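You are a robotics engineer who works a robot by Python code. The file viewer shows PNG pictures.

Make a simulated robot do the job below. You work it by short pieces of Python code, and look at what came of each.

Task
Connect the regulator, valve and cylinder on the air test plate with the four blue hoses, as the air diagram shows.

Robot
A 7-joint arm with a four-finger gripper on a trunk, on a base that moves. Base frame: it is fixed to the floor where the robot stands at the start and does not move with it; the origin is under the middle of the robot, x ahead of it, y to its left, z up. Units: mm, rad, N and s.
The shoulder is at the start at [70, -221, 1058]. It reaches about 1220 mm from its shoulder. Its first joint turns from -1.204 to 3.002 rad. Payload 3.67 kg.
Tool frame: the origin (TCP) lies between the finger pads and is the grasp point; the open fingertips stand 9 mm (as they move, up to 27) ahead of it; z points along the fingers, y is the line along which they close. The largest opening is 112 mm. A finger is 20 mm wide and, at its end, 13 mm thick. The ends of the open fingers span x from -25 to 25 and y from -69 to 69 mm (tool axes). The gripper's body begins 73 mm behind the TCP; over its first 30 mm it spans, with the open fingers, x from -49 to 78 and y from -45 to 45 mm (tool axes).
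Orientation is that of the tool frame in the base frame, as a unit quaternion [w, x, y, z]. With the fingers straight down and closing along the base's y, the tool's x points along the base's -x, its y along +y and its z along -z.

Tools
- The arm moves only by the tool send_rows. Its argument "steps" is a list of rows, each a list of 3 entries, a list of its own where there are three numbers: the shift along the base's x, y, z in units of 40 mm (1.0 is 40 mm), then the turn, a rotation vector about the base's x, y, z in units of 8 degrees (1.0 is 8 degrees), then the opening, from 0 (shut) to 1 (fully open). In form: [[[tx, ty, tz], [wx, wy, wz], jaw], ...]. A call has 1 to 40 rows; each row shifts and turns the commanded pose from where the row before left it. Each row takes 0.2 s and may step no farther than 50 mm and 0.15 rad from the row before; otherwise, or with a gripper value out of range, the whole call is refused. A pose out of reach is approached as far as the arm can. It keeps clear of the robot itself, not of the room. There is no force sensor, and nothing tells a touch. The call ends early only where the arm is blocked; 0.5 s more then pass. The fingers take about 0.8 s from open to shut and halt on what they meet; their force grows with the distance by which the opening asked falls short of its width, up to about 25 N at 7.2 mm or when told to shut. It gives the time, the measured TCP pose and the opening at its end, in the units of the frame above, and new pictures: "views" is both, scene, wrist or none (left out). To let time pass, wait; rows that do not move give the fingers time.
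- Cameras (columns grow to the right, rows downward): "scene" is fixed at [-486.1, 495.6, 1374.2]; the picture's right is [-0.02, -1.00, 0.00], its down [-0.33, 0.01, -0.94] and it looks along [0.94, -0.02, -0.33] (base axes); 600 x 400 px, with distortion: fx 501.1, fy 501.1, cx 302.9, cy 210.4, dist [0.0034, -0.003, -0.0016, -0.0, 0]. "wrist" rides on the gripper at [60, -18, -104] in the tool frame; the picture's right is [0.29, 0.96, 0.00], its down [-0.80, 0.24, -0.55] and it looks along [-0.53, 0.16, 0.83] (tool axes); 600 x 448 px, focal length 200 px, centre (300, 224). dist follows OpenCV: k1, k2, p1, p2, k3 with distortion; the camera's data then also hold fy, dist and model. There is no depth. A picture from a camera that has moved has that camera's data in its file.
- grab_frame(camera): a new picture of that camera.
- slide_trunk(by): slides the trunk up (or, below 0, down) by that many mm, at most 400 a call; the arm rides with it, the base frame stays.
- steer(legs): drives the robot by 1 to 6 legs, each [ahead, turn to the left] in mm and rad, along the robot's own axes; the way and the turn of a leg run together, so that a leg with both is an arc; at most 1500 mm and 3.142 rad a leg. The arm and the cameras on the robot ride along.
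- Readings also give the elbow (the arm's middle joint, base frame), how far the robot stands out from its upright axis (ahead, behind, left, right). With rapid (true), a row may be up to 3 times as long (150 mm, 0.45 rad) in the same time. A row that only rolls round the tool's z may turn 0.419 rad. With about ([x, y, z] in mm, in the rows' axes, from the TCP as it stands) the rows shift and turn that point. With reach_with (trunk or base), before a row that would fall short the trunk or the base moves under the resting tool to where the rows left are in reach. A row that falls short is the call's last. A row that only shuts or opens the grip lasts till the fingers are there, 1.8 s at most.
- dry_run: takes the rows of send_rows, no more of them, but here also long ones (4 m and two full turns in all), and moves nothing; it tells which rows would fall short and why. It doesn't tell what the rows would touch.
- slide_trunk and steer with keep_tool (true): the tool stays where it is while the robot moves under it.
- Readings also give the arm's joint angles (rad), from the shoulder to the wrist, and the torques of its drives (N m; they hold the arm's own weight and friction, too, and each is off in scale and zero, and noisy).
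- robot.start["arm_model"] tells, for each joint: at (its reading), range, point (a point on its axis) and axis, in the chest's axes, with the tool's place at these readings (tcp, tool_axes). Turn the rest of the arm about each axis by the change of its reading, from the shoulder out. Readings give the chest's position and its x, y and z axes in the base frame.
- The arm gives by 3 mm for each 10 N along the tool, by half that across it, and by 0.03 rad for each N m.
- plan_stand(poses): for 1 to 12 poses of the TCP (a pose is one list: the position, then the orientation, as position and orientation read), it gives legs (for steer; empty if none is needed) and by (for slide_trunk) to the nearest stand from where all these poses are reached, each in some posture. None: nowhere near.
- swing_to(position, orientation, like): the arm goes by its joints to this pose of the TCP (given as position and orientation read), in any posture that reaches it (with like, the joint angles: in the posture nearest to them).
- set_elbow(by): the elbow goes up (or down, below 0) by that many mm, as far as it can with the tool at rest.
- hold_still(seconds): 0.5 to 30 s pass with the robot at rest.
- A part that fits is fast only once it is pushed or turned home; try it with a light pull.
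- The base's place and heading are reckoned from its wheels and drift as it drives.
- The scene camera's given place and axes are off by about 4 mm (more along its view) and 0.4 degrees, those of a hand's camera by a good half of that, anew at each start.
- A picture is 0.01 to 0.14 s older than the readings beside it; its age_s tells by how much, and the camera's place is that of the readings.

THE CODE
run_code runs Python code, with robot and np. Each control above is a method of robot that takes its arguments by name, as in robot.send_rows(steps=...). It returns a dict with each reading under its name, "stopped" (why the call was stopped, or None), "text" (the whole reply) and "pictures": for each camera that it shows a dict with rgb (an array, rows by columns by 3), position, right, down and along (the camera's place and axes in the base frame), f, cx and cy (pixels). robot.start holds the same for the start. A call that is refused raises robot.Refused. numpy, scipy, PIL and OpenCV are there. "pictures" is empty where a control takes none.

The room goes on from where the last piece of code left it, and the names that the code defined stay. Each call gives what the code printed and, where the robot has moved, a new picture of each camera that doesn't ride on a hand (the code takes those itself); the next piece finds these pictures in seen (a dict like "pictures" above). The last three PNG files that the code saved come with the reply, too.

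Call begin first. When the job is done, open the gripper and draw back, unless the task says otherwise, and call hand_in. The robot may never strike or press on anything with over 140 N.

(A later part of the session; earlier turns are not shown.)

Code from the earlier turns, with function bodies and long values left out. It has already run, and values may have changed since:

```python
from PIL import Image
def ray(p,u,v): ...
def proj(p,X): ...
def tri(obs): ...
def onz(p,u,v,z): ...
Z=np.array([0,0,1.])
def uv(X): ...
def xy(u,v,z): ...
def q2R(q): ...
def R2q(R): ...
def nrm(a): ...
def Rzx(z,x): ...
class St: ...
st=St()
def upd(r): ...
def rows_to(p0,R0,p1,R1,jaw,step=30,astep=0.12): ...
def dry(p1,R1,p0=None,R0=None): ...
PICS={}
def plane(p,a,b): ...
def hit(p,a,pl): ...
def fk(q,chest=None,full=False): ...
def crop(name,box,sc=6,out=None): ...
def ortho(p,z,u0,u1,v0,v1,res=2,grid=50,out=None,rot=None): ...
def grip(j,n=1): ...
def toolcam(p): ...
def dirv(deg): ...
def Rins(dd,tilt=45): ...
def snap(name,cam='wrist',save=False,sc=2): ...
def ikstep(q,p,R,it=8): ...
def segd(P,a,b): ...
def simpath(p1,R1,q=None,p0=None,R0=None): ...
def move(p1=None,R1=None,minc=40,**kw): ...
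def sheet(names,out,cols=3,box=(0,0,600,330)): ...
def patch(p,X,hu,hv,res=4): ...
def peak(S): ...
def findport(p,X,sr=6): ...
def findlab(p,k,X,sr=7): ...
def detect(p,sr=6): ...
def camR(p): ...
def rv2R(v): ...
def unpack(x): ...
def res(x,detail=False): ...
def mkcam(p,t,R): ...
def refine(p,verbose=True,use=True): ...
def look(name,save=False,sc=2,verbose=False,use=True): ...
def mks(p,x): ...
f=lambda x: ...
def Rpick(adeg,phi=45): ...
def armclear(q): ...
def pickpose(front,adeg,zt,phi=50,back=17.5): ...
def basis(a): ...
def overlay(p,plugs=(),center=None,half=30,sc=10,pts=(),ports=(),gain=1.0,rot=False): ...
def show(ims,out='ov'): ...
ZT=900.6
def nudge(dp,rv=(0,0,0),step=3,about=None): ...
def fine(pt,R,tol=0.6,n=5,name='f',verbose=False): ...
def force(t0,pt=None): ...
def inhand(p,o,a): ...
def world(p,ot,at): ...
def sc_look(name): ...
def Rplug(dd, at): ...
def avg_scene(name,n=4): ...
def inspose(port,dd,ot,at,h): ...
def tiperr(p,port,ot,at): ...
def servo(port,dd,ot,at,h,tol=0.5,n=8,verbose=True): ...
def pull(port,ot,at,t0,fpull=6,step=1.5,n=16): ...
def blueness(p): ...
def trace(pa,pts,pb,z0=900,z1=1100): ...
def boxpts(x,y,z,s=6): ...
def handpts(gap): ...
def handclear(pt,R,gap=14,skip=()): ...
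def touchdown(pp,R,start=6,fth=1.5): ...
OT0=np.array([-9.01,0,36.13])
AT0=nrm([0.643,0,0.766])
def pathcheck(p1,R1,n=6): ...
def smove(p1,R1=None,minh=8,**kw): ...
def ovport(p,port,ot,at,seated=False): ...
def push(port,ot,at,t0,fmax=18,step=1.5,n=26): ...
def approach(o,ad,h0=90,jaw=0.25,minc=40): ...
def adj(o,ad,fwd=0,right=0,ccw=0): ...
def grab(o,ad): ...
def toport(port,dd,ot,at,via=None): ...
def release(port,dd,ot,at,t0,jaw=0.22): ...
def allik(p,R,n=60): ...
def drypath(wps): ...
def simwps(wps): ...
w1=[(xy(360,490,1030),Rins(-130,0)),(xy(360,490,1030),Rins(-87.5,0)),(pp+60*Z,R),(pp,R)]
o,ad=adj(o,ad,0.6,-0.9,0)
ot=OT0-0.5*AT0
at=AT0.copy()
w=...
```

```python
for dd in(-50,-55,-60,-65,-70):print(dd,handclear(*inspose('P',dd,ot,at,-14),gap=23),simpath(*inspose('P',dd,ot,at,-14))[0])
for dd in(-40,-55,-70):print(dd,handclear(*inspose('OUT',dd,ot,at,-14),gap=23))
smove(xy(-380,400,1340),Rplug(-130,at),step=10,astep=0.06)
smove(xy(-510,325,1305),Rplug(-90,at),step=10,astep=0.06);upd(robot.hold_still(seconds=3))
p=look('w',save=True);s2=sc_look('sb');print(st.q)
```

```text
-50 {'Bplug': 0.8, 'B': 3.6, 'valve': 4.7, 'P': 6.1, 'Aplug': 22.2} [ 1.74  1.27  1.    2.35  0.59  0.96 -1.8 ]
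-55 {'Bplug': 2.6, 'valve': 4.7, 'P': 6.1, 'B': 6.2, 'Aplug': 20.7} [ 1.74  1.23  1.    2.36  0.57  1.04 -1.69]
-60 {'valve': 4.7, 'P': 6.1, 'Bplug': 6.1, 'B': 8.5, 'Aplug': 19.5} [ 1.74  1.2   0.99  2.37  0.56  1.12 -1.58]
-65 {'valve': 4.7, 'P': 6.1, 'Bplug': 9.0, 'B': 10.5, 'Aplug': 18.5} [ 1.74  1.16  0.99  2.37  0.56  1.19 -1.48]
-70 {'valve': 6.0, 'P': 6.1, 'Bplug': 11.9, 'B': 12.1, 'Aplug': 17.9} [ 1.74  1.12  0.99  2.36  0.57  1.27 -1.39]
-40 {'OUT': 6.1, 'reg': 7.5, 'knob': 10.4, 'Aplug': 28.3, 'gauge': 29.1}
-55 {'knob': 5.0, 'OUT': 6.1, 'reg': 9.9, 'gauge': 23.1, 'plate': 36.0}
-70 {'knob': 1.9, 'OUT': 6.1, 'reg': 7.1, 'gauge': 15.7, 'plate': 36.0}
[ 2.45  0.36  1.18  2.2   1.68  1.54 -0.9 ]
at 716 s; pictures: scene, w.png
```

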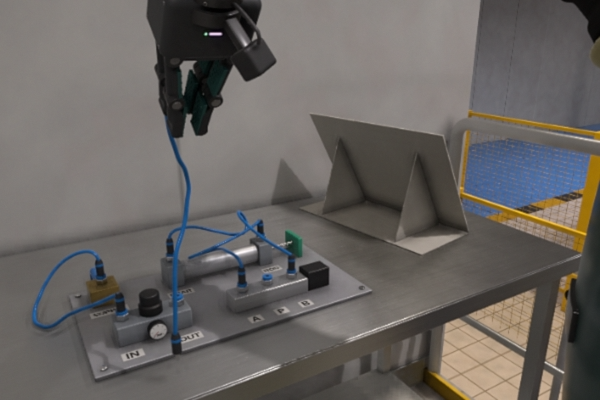

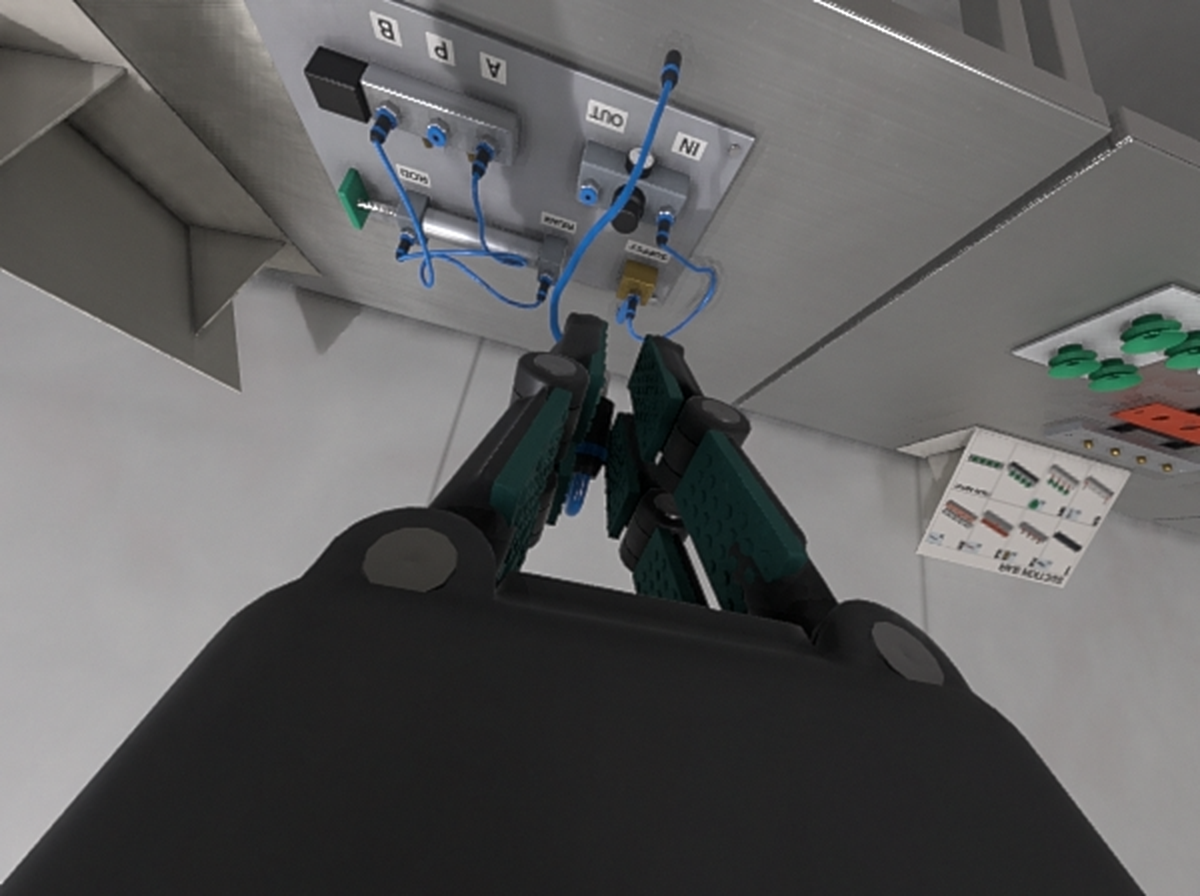

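```python
X=tri([(PICS['sb'],176.5,341),(PICS['w'],335.5,33.5)]);print(uv(X[0]),X[1])
off=X[0]-35*Z-p['tp'];print(uv(off))
T=xy(-505,400,ZT)-off;print(uv(T))
Ri=Rplug(-90,at)
w=[(T+6*Z,Ri),(T-3*Z,Ri),(T+xy(50,35,-42),Ri),(xy(-400,430,1150),Rplug(-80,at)),(xy(-340,510,1085),Rplug(-65,at))]
print(drypath(w));simwps(w)
```

```text
[-522.55  417.96  970.01] [1.22, 1.22]
[ -11.26   90.5  -370.26]
[-493.68  309.45 1270.86]
(7, 'every row is in reach')
[ 2.44  0.35  1.17  2.27  1.67  1.53 -0.82] 446 0.0 [-117.31  386.04 1651.62]
[ 2.43  0.35  1.16  2.28  1.65  1.52 -0.81] 445 0.0 [-121.9   388.09 1648.83]
[ 2.41  0.45  1.07  2.38  1.54  1.5  -0.79] 416 0.0 [ -76.76  415.1  1625.88]
[ 2.32  0.66  0.87  2.43  1.18  1.36 -0.98] 336 0.0 [   6.89  464.06 1554.85]
[ 2.3   0.95  0.66  2.42  0.86  1.12 -1.35] 228 0.001 [ 139.88  468.1  1473.8 ]
at 716 s; pictures: scene
```

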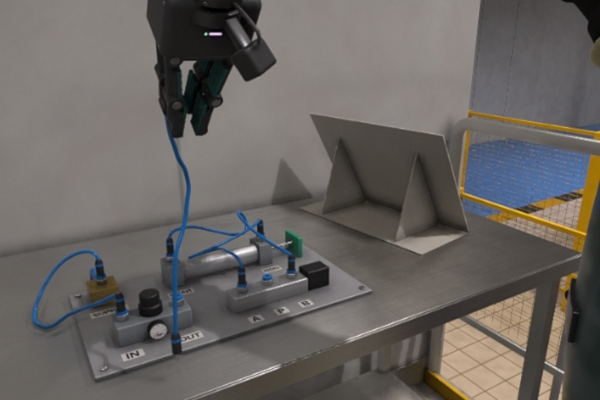

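```python
for i,(p1,R1) in enumerate(w):
    smove(p1,R1,step=(5 if i<3 else 8),astep=0.05);sc_look(f's{i}')
    if i==0: upd(robot.hold_still(seconds=1.5))
p=look('w',save=True)
show([overlay(f's{i}',[],center=xy(-420,500,1010),half=130,sc=2,gain=1.2) for i in(2,3,4)])
```

```text
move err [-1.55  3.08  2.3 ] [-0. -0. -0.]
at 731 s; pictures: scene, w.png, ov.png
```

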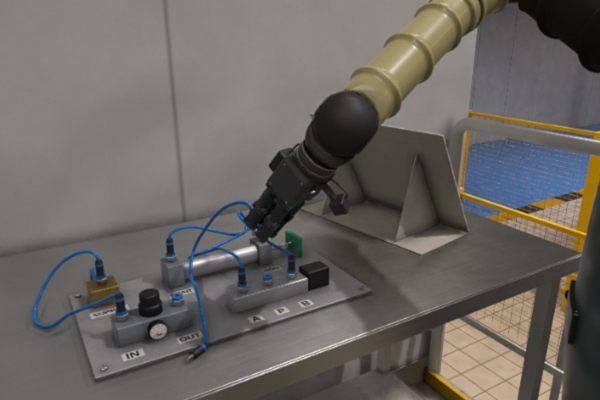

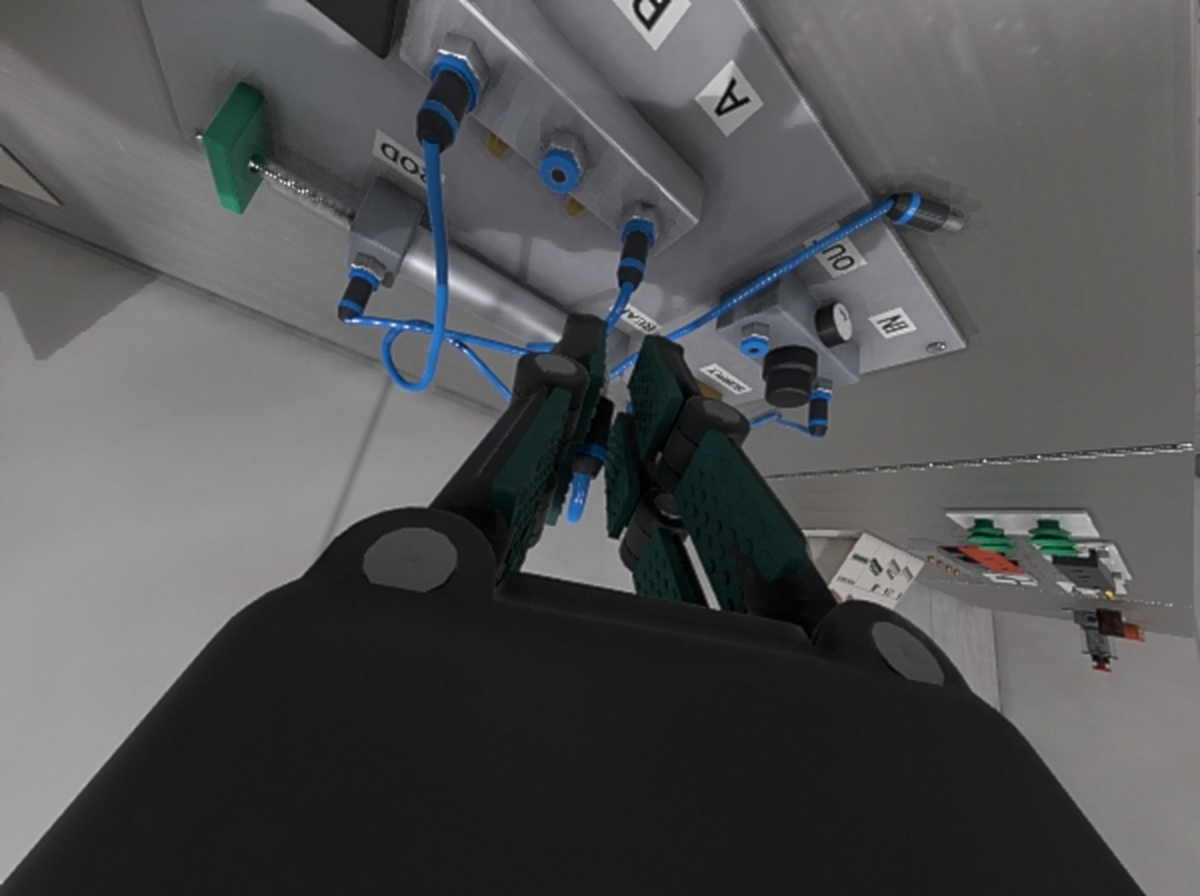

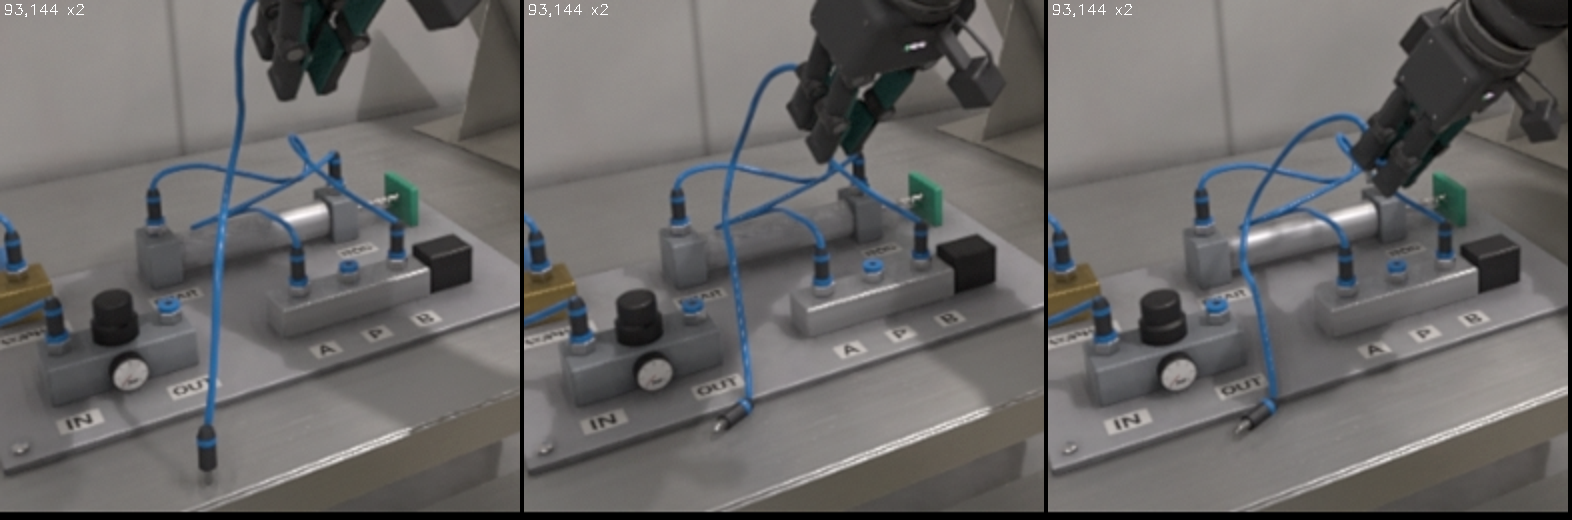

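```python
toport('P',-62,ot,at)
```

```text
e [  0.72   1.08 -35.09] [-7.14 -2.35 -3.96] 3
  e [ 0.25 -0.92  0.89] [ 2.42 -3.12  6.23] 3
[ 2.21  1.05  0.56  2.4   0.65  1.03 -1.39] 13.9
at 736 s; pictures: scene, ov.png, w.png
```

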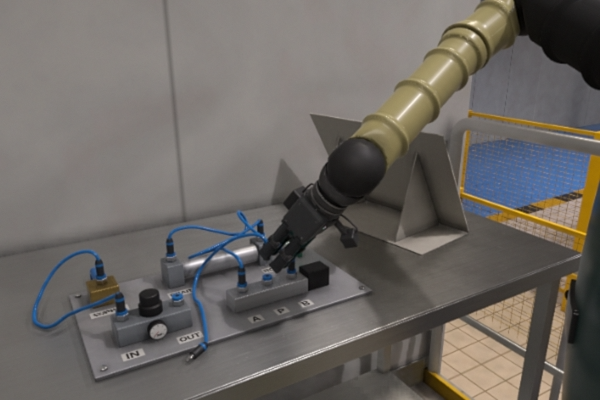

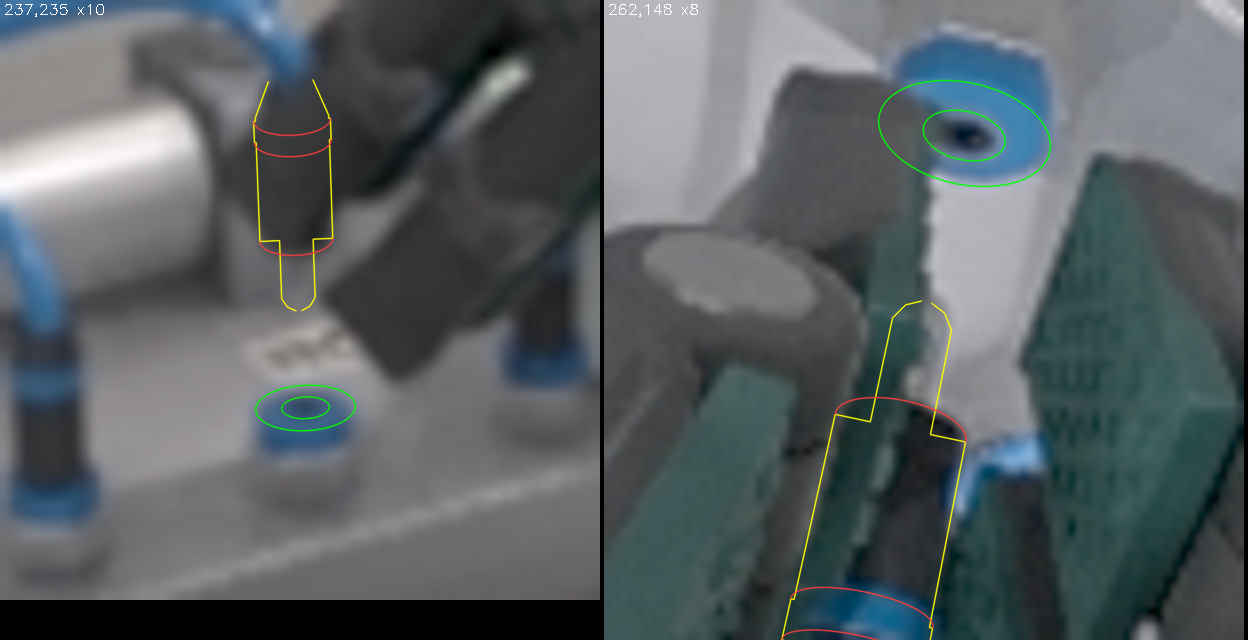

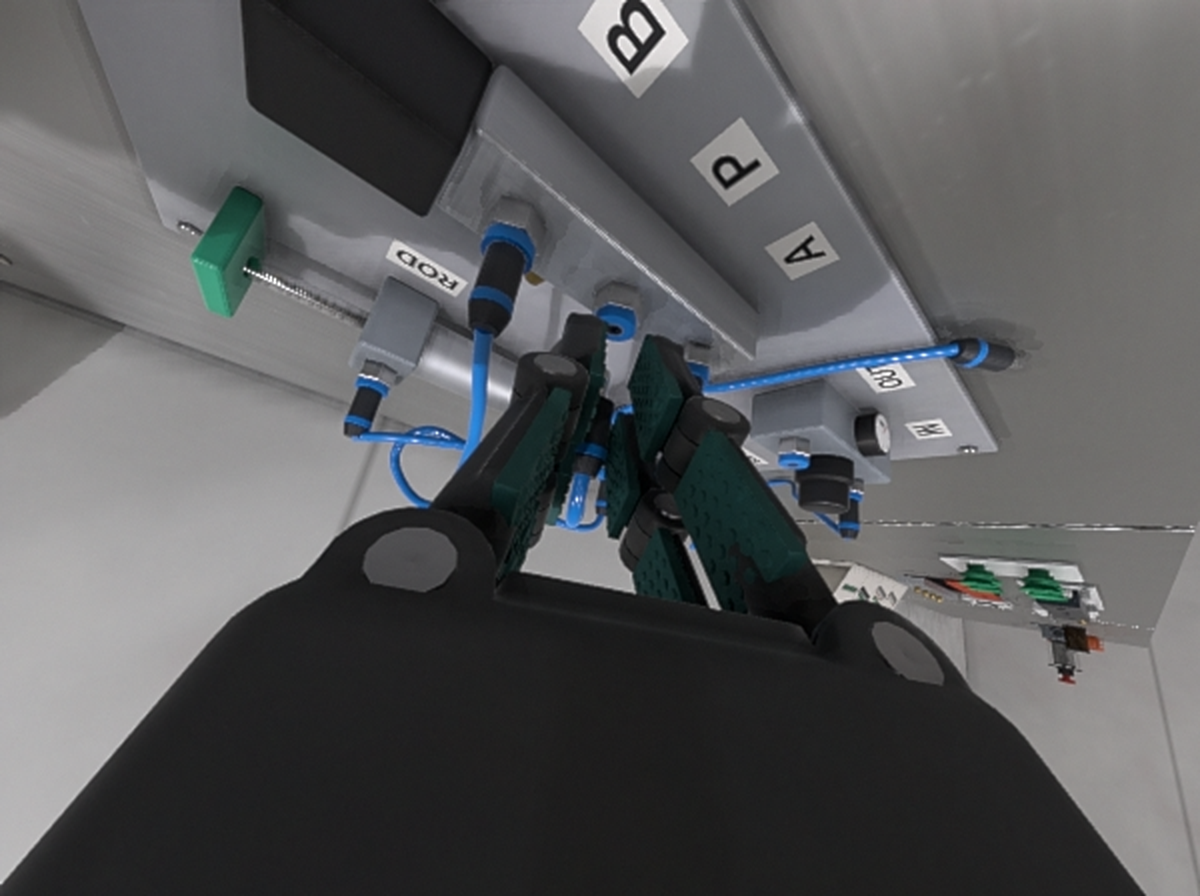

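```python
servo('P',-65,ot,at,10,tol=1,n=3)
p=servo('P',-65,ot,at,2.5,tol=0.6,n=6);t0=st.tq.copy()
p=push('P',ot,at,t0)
ovport(p,'P',ot,at)
```

```text
e [ 0.25 -0.92 -9.11] [  2.34  -3.18 -46.13] 3
  e [ 1.26 -0.6  -0.33] [  3.96   3.01 -14.17] 2
  e [ 0.19  0.36 -0.46] [-4.57  3.69 -4.12] 2
  e [ 0.19  0.36 -7.96] [-4.58  3.69 -4.12] 2
  e [ 0.65 -0.3   0.41] [-5.81  2.99 -5.86] 3
  e [-0.35  0.11 -0.91] [ 4.83 -6.42  4.07] 3
tip [-0.79  0.07  1.51] F [-0.05  0.17 -0.04] 3 13.9
tip [-0.9  -0.28  0.01] F [-0.44  0.65 -0.58] 3 13.9
tip [-0.41 -0.16 -1.76] F [-0.53  1.08 -1.13] 3 13.9
tip [-0.28 -0.25 -2.04] F [-2.03  3.2   1.54] 3 13.9
tip [-0.13  0.1  -2.7 ] F [-2.84  2.25  1.4 ] 3 13.9
tip [ 0.38 -0.35 -3.97] F [-4.28  1.97  1.75] 3 13.9
tip [ 0.37 -0.44 -4.61] F [-4.11  1.72  2.01] 3 13.9
tip [ 0.34 -0.51 -7.12] F [-1.73  0.44  2.69] 3 13.9
tip [ 0.29 -0.46 -7.87] F [-0.96  0.54  4.1 ] 3 13.9
tip [ 0.32 -0.5  -8.57] F [-1.45  1.57  4.75] 3 13.9
tip [ 0.28 -0.51 -9.32] F [0.86 0.87 7.37] 3 13.9
tip [ 0.25 -0.5  -9.79] F [ 0.29  1.36 10.23] 3 13.9
tip [  0.23  -0.45 -10.38] F [-0.25  2.35 11.5 ] 3 13.9
tip [  0.08  -0.27 -13.56] F [1.6  0.85 9.46] 3 13.9
tip [ -0.09  -0.08 -14.28] F [ 1.42  1.84 11.7 ] 3 13.9
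tip [ -0.18   0.03 -14.4 ] F [-0.36  2.96 13.31] 3 13.9
tip [ -0.22   0.03 -14.35] F [-2.49  4.06 16.47] 3 13.9
tip [ -0.32   0.16 -14.55] F [-1.92  4.43 18.28] 3 13.9
at 747 s; pictures: scene, ov.png
```

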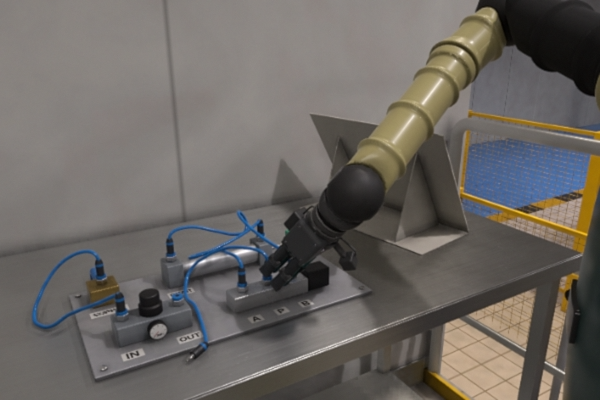

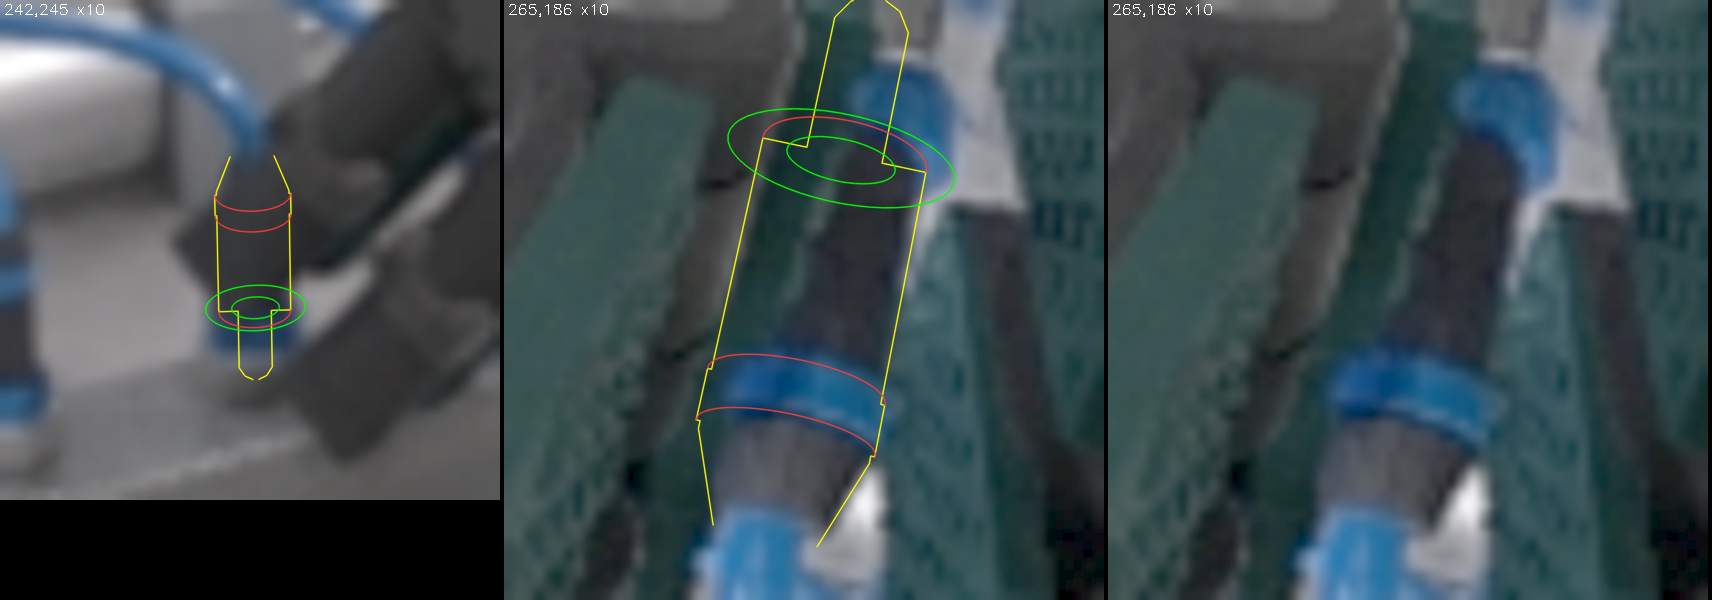

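```python
release('P',-65,ot,at,t0,jaw=0.2)
smove(xy(-440,490,1110),Rins(-110,10),jaw=0.6)
smove(xy(-470,480,1045),Rins(-135,0));p=look('w',save=True,verbose=True);print(st.q,uv(st.r['elbow']));s2=avg_scene('sb')
ortho('w',907.1,-530,-410,410,530,res=8,grid=10,out='or1');
```

```text
tip [ -0.22   0.1  -14.73] F [-2.23  3.03 13.71] 3
tip [ -0.17   0.01 -14.68] F [-2.75  3.45 10.67] 3
tip [ -0.22   0.02 -14.86] F [-2.25  4.26  6.28] 3
tip [ -0.22  -0.07 -14.83] F [-1.93  4.49  3.12] 3
tip [ -0.16  -0.19 -14.8 ] F [-4.08  1.74 -0.32] 3
tip [ -0.03  -0.33 -14.72] F [-6.86  4.05 -3.3 ] 3
tip [  0.11  -0.37 -14.82] F [-5.12  0.98 -7.04] 3
refine ['lIN'] [ 0.74 -0.03  0.05] [ 0.   -0.33 -0.23] maxres 0.024251051649372357
[ 2.08  0.64  0.9   1.96  1.85  1.12 -0.64] [ -33.3   509.56 1470.2 ]
at 758 s; pictures: scene, w.png, or1.png
```

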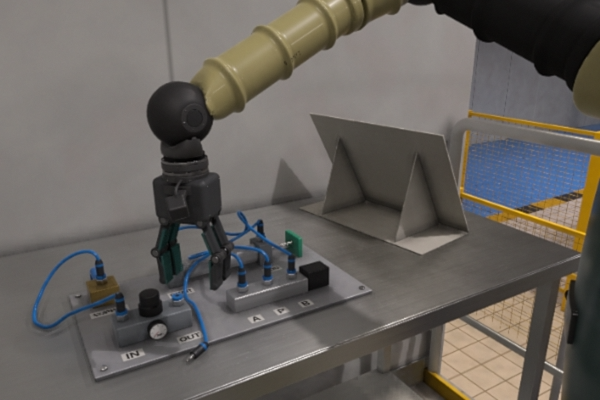

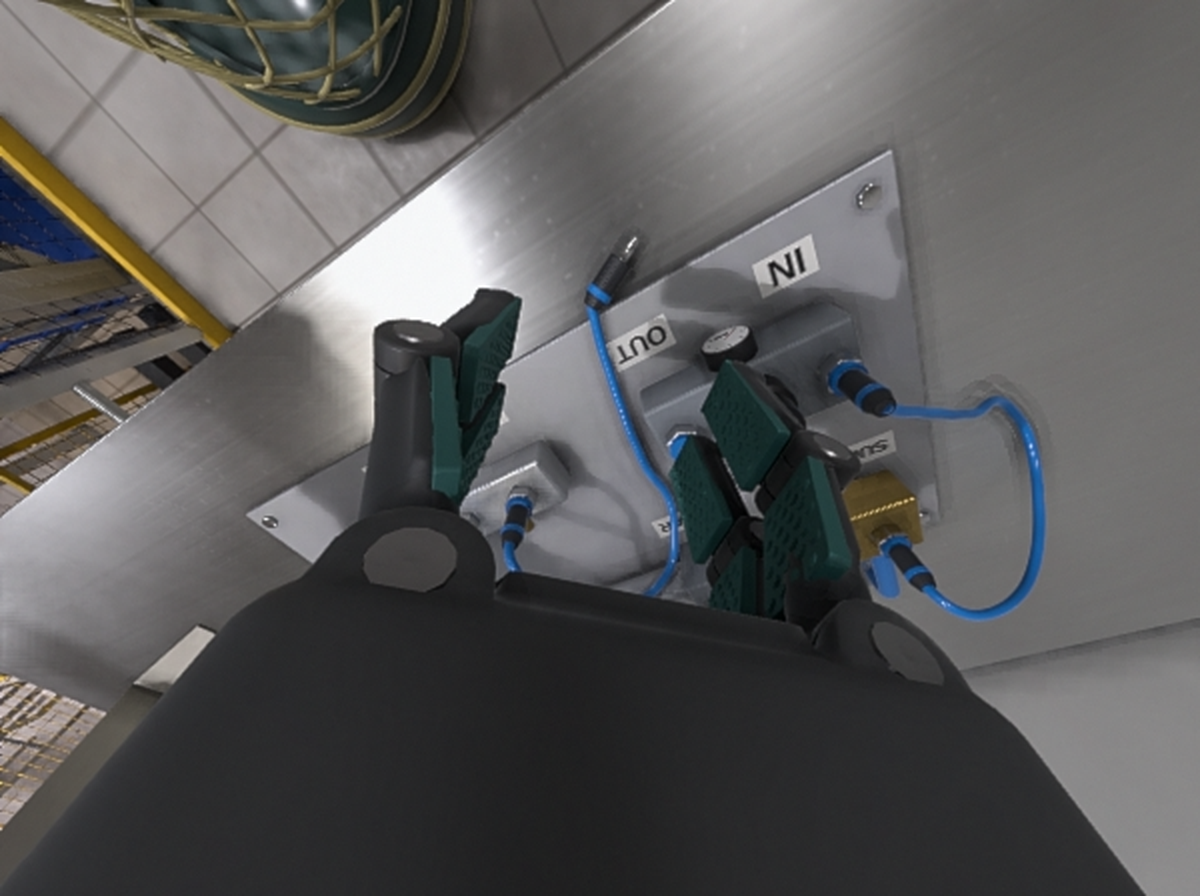

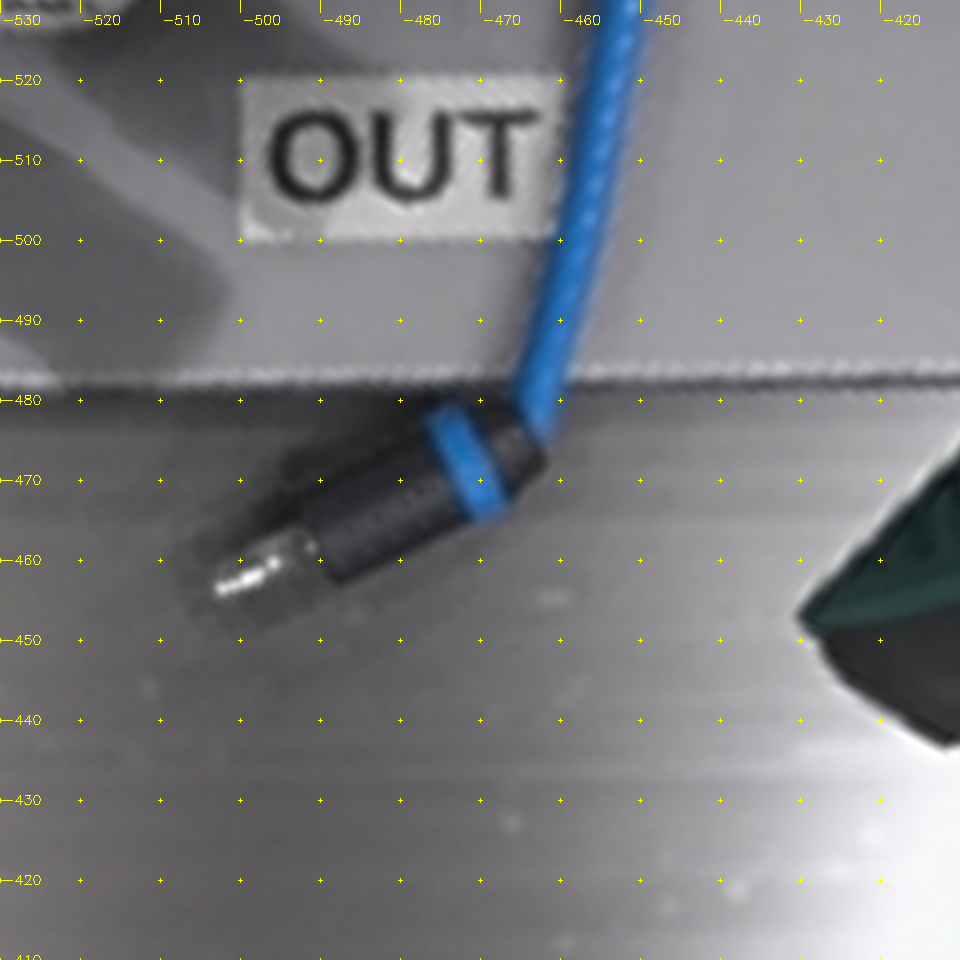

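```python
trace(PICS['w'],[(298,160),(301,175),(307,193),(313,210),(320,228),(333,248),(337,270)],s2,900,1000)
Rg=Rins(-100,0);c=xy(-457.2,507,0)
print(handclear(c+936.5*Z,Rg,20))
smove(c+1030*Z,Rg,jaw=0.18);move(c+975*Z,Rg,step=12)
p=fine(c+955*Z,Rg,tol=0.9,n=4);t0=st.tq.copy()
show([overlay(p,[],center=xy(-462,490,912),half=60,sc=6,gain=1.4,pts=[c+912*Z+Rg@np.array([x,y,0]) for x in(-25,25) for y in(-10,0,10)])])
```

```text
(298, 160) [[-464.6, 481.4, 919.5], [-468.2, 476.0, 942.5], [-469.5, 474.0, 951.0]]
(301, 175) [[-456.5, 503.5, 903.5], [-458.6, 499.8, 915.5], [-460.5, 496.4, 926.5]]
(307, 193) [[-452.9, 526.6, 909.5], [-455.1, 521.9, 921.0]]
(313, 210) [[-449.5, 550.5, 914.5]]
(320, 228) [[-445.6, 580.2, 916.5]]
(333, 248) [[-446.4, 625.6, 913.0], [-459.5, 577.0, 971.0]]
(337, 270) [[-438.1, 655.0, 930.0]]
{'plate': 1.5, 'reg': 2.4, 'table': 9.5, 'OUT': 14.4, 'knob': 23.6}
move err [-2.44 -1.34 -3.6 ] [0.01 0.   0.  ]
at 765 s; pictures: scene, ov.png
```

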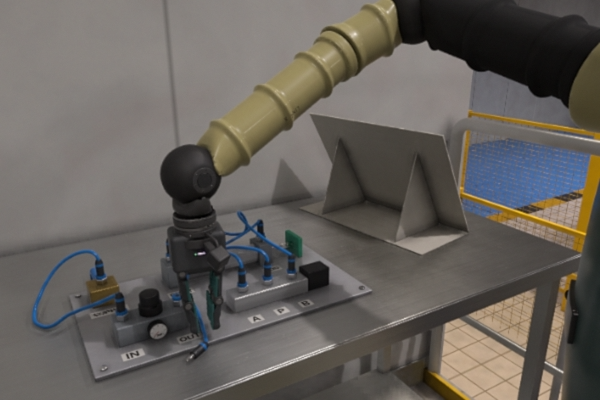

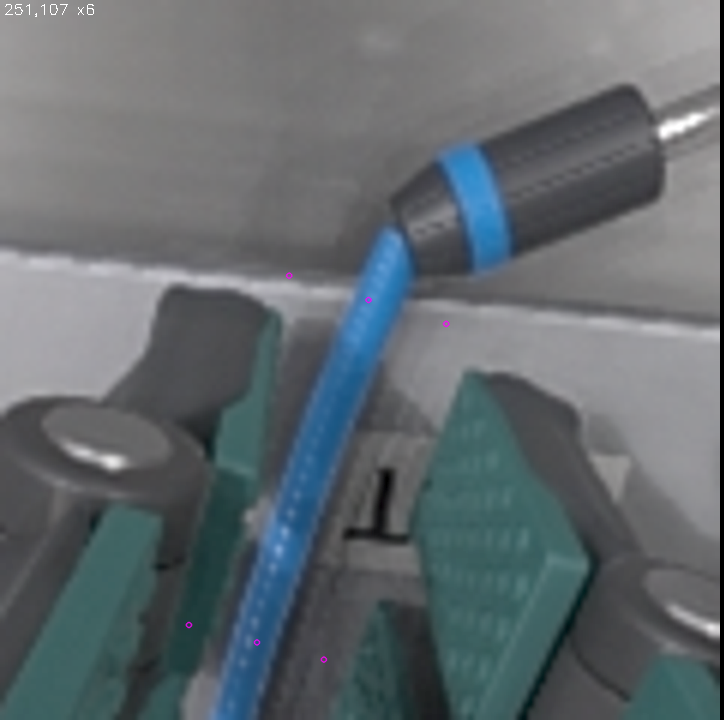

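```python
c=c+1.0*dirv(-100)
p=fine(c+941*Z,Rg,tol=0.9,n=3);print(uv(p['tp']),uv(force(t0)))
for i in range(6):
    nudge([0,0,-1.2]);p=look('f');Fv=force(t0);print(uv(p['tp']),uv(Fv))
    if p['tp'][2]<937 or Fv[2]>2:break
grip(0.0,2);print(st.gap)
move(st.p+25*Z+8*dirv(-100),step=6)
move(xy(-470,470,1000),Rins(-110,0),step=8,astep=0.06);upd(robot.hold_still(seconds=1.5));p=look('w');s2=sc_look('sb');print(st.gap)
show([overlay(p,[],center=p['tp']-40*Z,half=75,sc=4,gain=1.4),overlay(s2,[],center=xy(-440,520,960),half=75,sc=4,gain=1.3)])
```

```text
[-457.69  505.57  941.33] [ 0.01 -0.19 -0.93]
[-457.37  506.03  940.17] [-0.2  -0.1   0.11]
[-457.15  506.31  940.13] [-0.02 -0.18  0.5 ]
[-457.37  505.85  937.5 ] [-0.14 -0.39 -0.13]
[-457.51  505.64  935.49] [-0.03  0.04  0.21]
5.4
5.0
at 774 s; pictures: scene, ov.png
```

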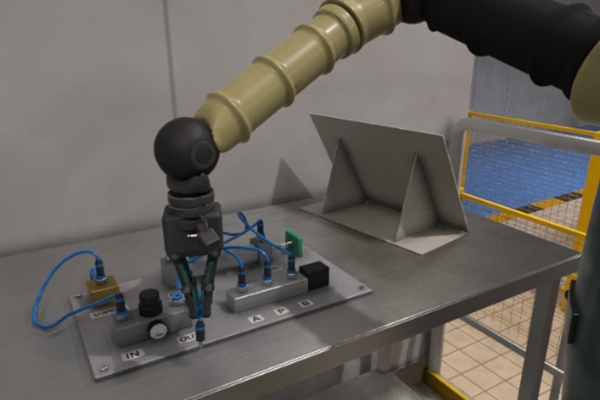

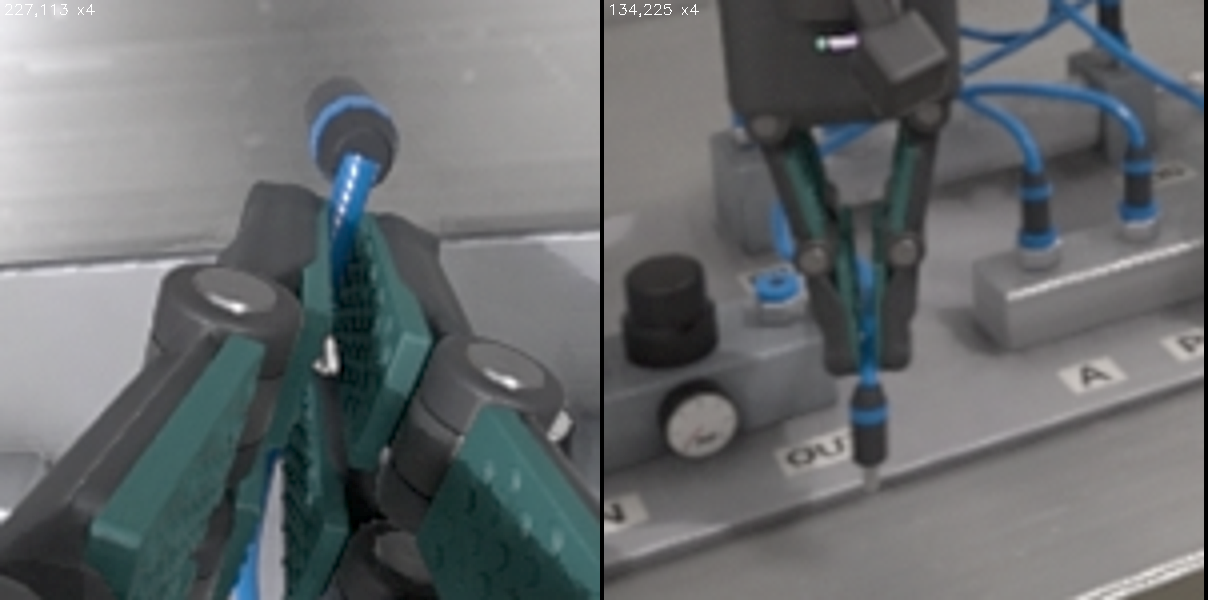

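```python
Rg=Rins(-108,0);c0=xy(-476,430,0);b=dirv(72)
move(c0+985*Z,Rg,step=6);upd(robot.hold_still(seconds=1));sc_look('sa')
for r,z in [(0,973),(9,970),(20,965),(31,956),(40,945),(44,937)]:
    move(c0+r*b+z*Z,Rg,step=4,check=False,quiet=True)
sc_look('sb');grip(0.1,1);grip(0.2,2)
move(st.p+70*Z,step=10);grip(0.6);sc_look('sc')
move(xy(-470,460,1035),Rins(-120,0));p=look('w',save=False,verbose=True);s2=avg_scene('sd')
ortho('w',907.1,-530,-410,380,500,res=8,grid=10,out='or1');
show([overlay(n,[],center=xy(-450,490,950),half=75,sc=4,gain=1.3) for n in('sa','sb','sc')])
```

```text
refine ['OUT', 'lIN'] [0.8  0.09 0.24] [ 0.26 -0.28 -0.36] maxres 0.03353898611314321
at 799 s; pictures: scene, or1.png, ov.png
```

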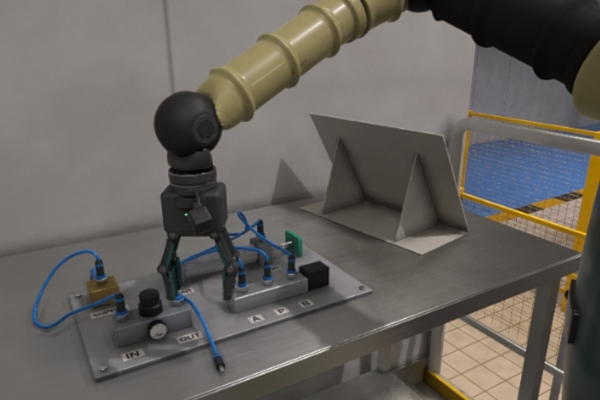

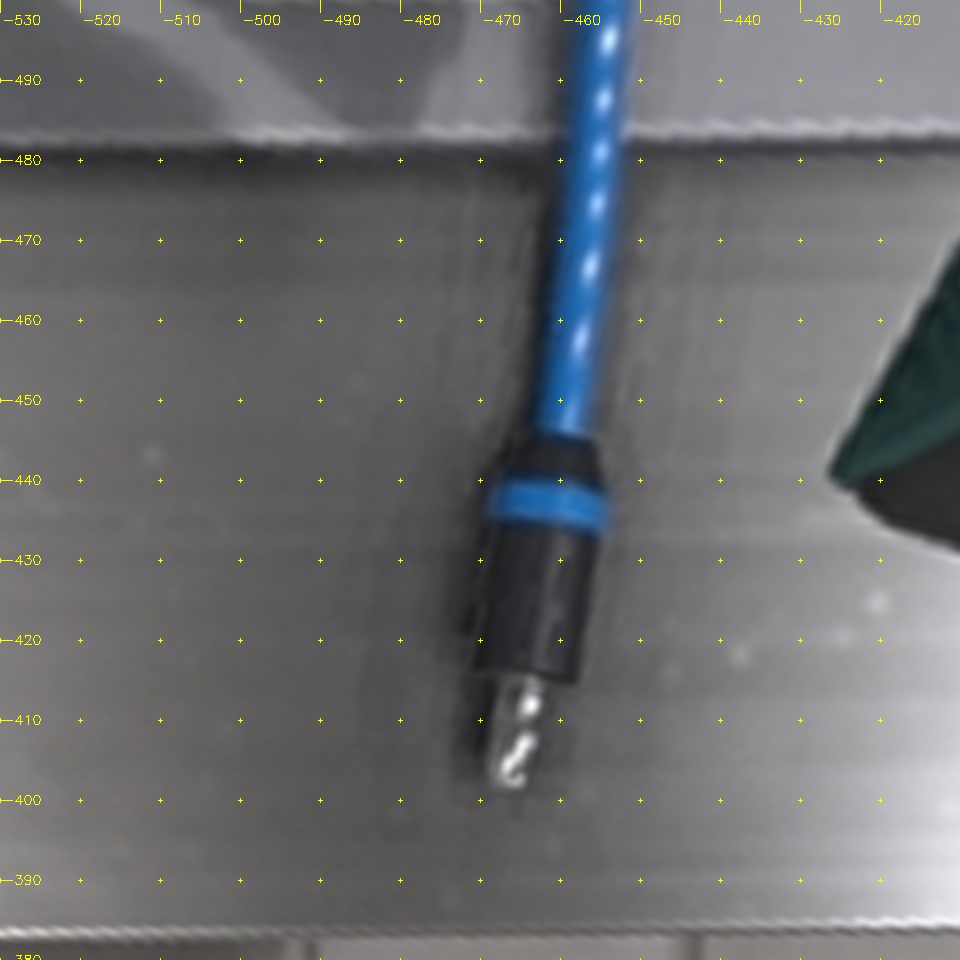

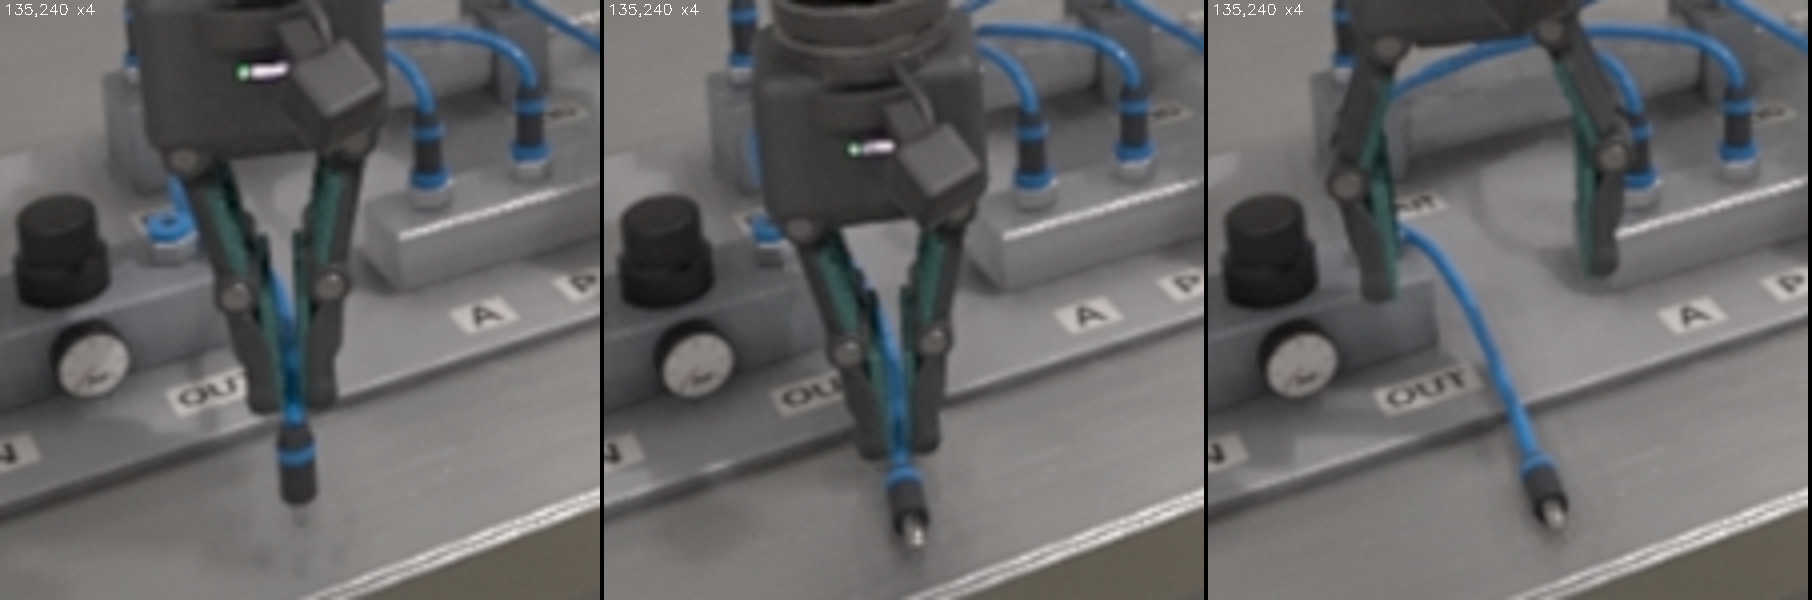

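```python
o=xy(-464.3,415.8,907.1);ad=-98
pp,R=pickpose(o,ad,ZT);print(simpath(pp+110*Z,R),simpath(pp,R),dry(pp+110*Z,R))
smove(st.p+50*Z)
approach(o,ad,h0=110);print(armclear(st.q))
```

```text
(array([ 1.7 ,  0.81,  1.22,  1.75,  2.52,  1.34, -1.73]), np.float64(108.01664383334673), np.float64(364.8241605869389), np.float64(7.737627226436094e-05)) (array([ 1.56,  0.77,  1.19,  1.68,  2.45,  1.27, -1.82]), np.float64(79.90155044825258), np.float64(364.8238599390015), np.float64(0.00010409859844320713)) every row is in reach
{'table': 0.0, 'OUT': 6.6, 'reg': 11.8, 'knob': 17.6, 'gauge': 21.5} (array([ 1.7 ,  0.81,  1.22,  1.75,  2.52,  1.34, -1.73]), np.float64(108.95535253816456), np.float64(364.80999126316294), np.float64(6.460620286251963e-05))
[ 1.59  0.78  1.19  1.7   2.46  1.27 -1.8 ] [   5.78  540.97 1273.4 ] 1
(np.float64(83.81621727350739), np.float64(366.5954871599754))
at 806 s; pictures: scene, ov.png
```

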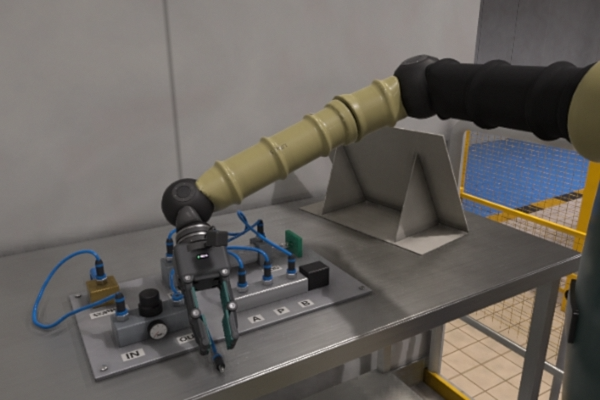

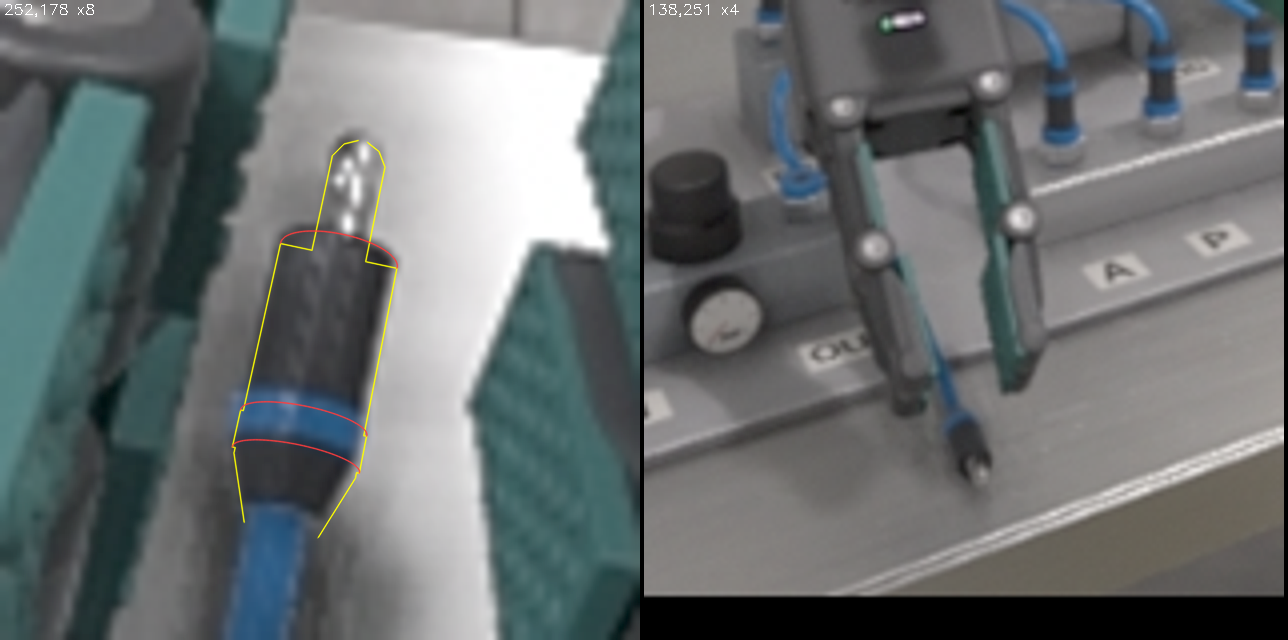

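```python
o,ad=adj(o,ad,0.7,-0.8,0)
grab(o,ad)
```

```text
[ 1.09 -0.84  4.74] [0.33 0.56 0.1 ] 0
[-0.08  0.01  2.3 ] [0.44 0.47 0.03] 0
[-0.56 -0.68  2.36] [0.22 0.42 0.64] 0
[-0.27 -0.43  2.14] [-0.27  0.74  0.06] 0
[-0.93 -0.64  0.14] [0.41 0.62 0.26] 0
[-0.81 -0.04 -0.06] [0.1  0.44 3.24] 0
in hand (array([-8.79, -0.78, 35.48]), array([0.64, 0.  , 0.77]))
gap 14.1
gap 14.1
at 815 s; pictures: scene, ov.png
```

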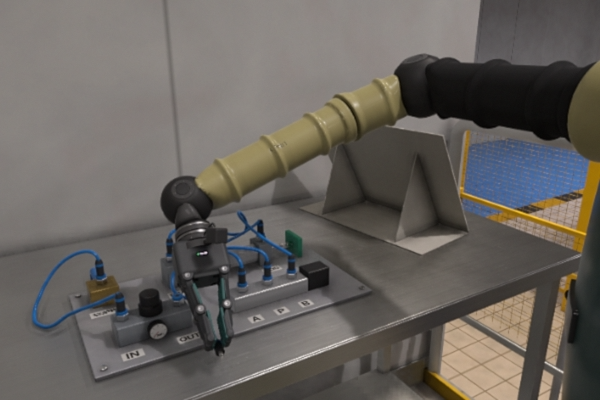

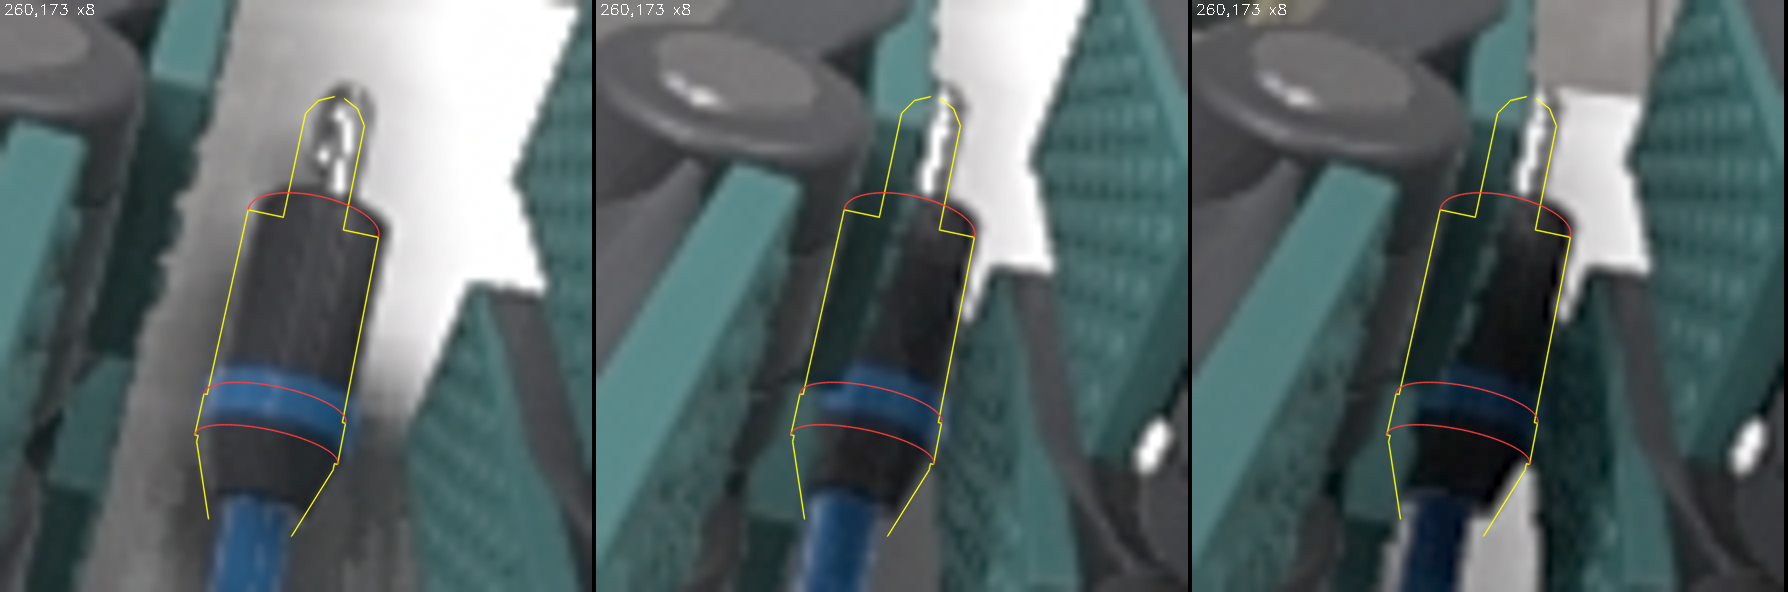

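```python
ot=OT0+0.9*AT0+[0,0.1,0];at=AT0.copy()
smove(xy(-462,460,1090),step=12)
smove(xy(-475,510,1110),Rplug(-70,at),step=10,astep=0.08);sc_look('sa')
for dd in(-40,-45,-50):print(dd,handclear(*inspose('OUT',dd,ot,at,-14),gap=23))
toport('OUT',-48,ot,at)
```

```text
move err [ 1.65  3.24 -1.9 ] [0.01 0.01 0.  ]
-40 {'OUT': 7.2, 'reg': 8.4, 'knob': 10.4, 'Aplug': 28.5, 'gauge': 30.2}
-45 {'OUT': 7.2, 'knob': 8.4, 'reg': 9.4, 'gauge': 28.2, 'Aplug': 34.3}
-50 {'knob': 6.6, 'OUT': 7.2, 'reg': 10.3, 'gauge': 26.2, 'plate': 37.4}
  e [ -0.84  -1.31 -35.1 ] [2.08 3.01 7.18] 3
  e [-0.78  1.49  1.39] [ 1.14  2.01 -0.17] 2
  e [-0.49  0.57  0.64] [ 3.74  0.61 -0.34] 2
[ 1.99  0.83  0.86  2.2   0.76  0.93 -1.57] 14.1
at 828 s; pictures: scene, ov.png, w.png
```

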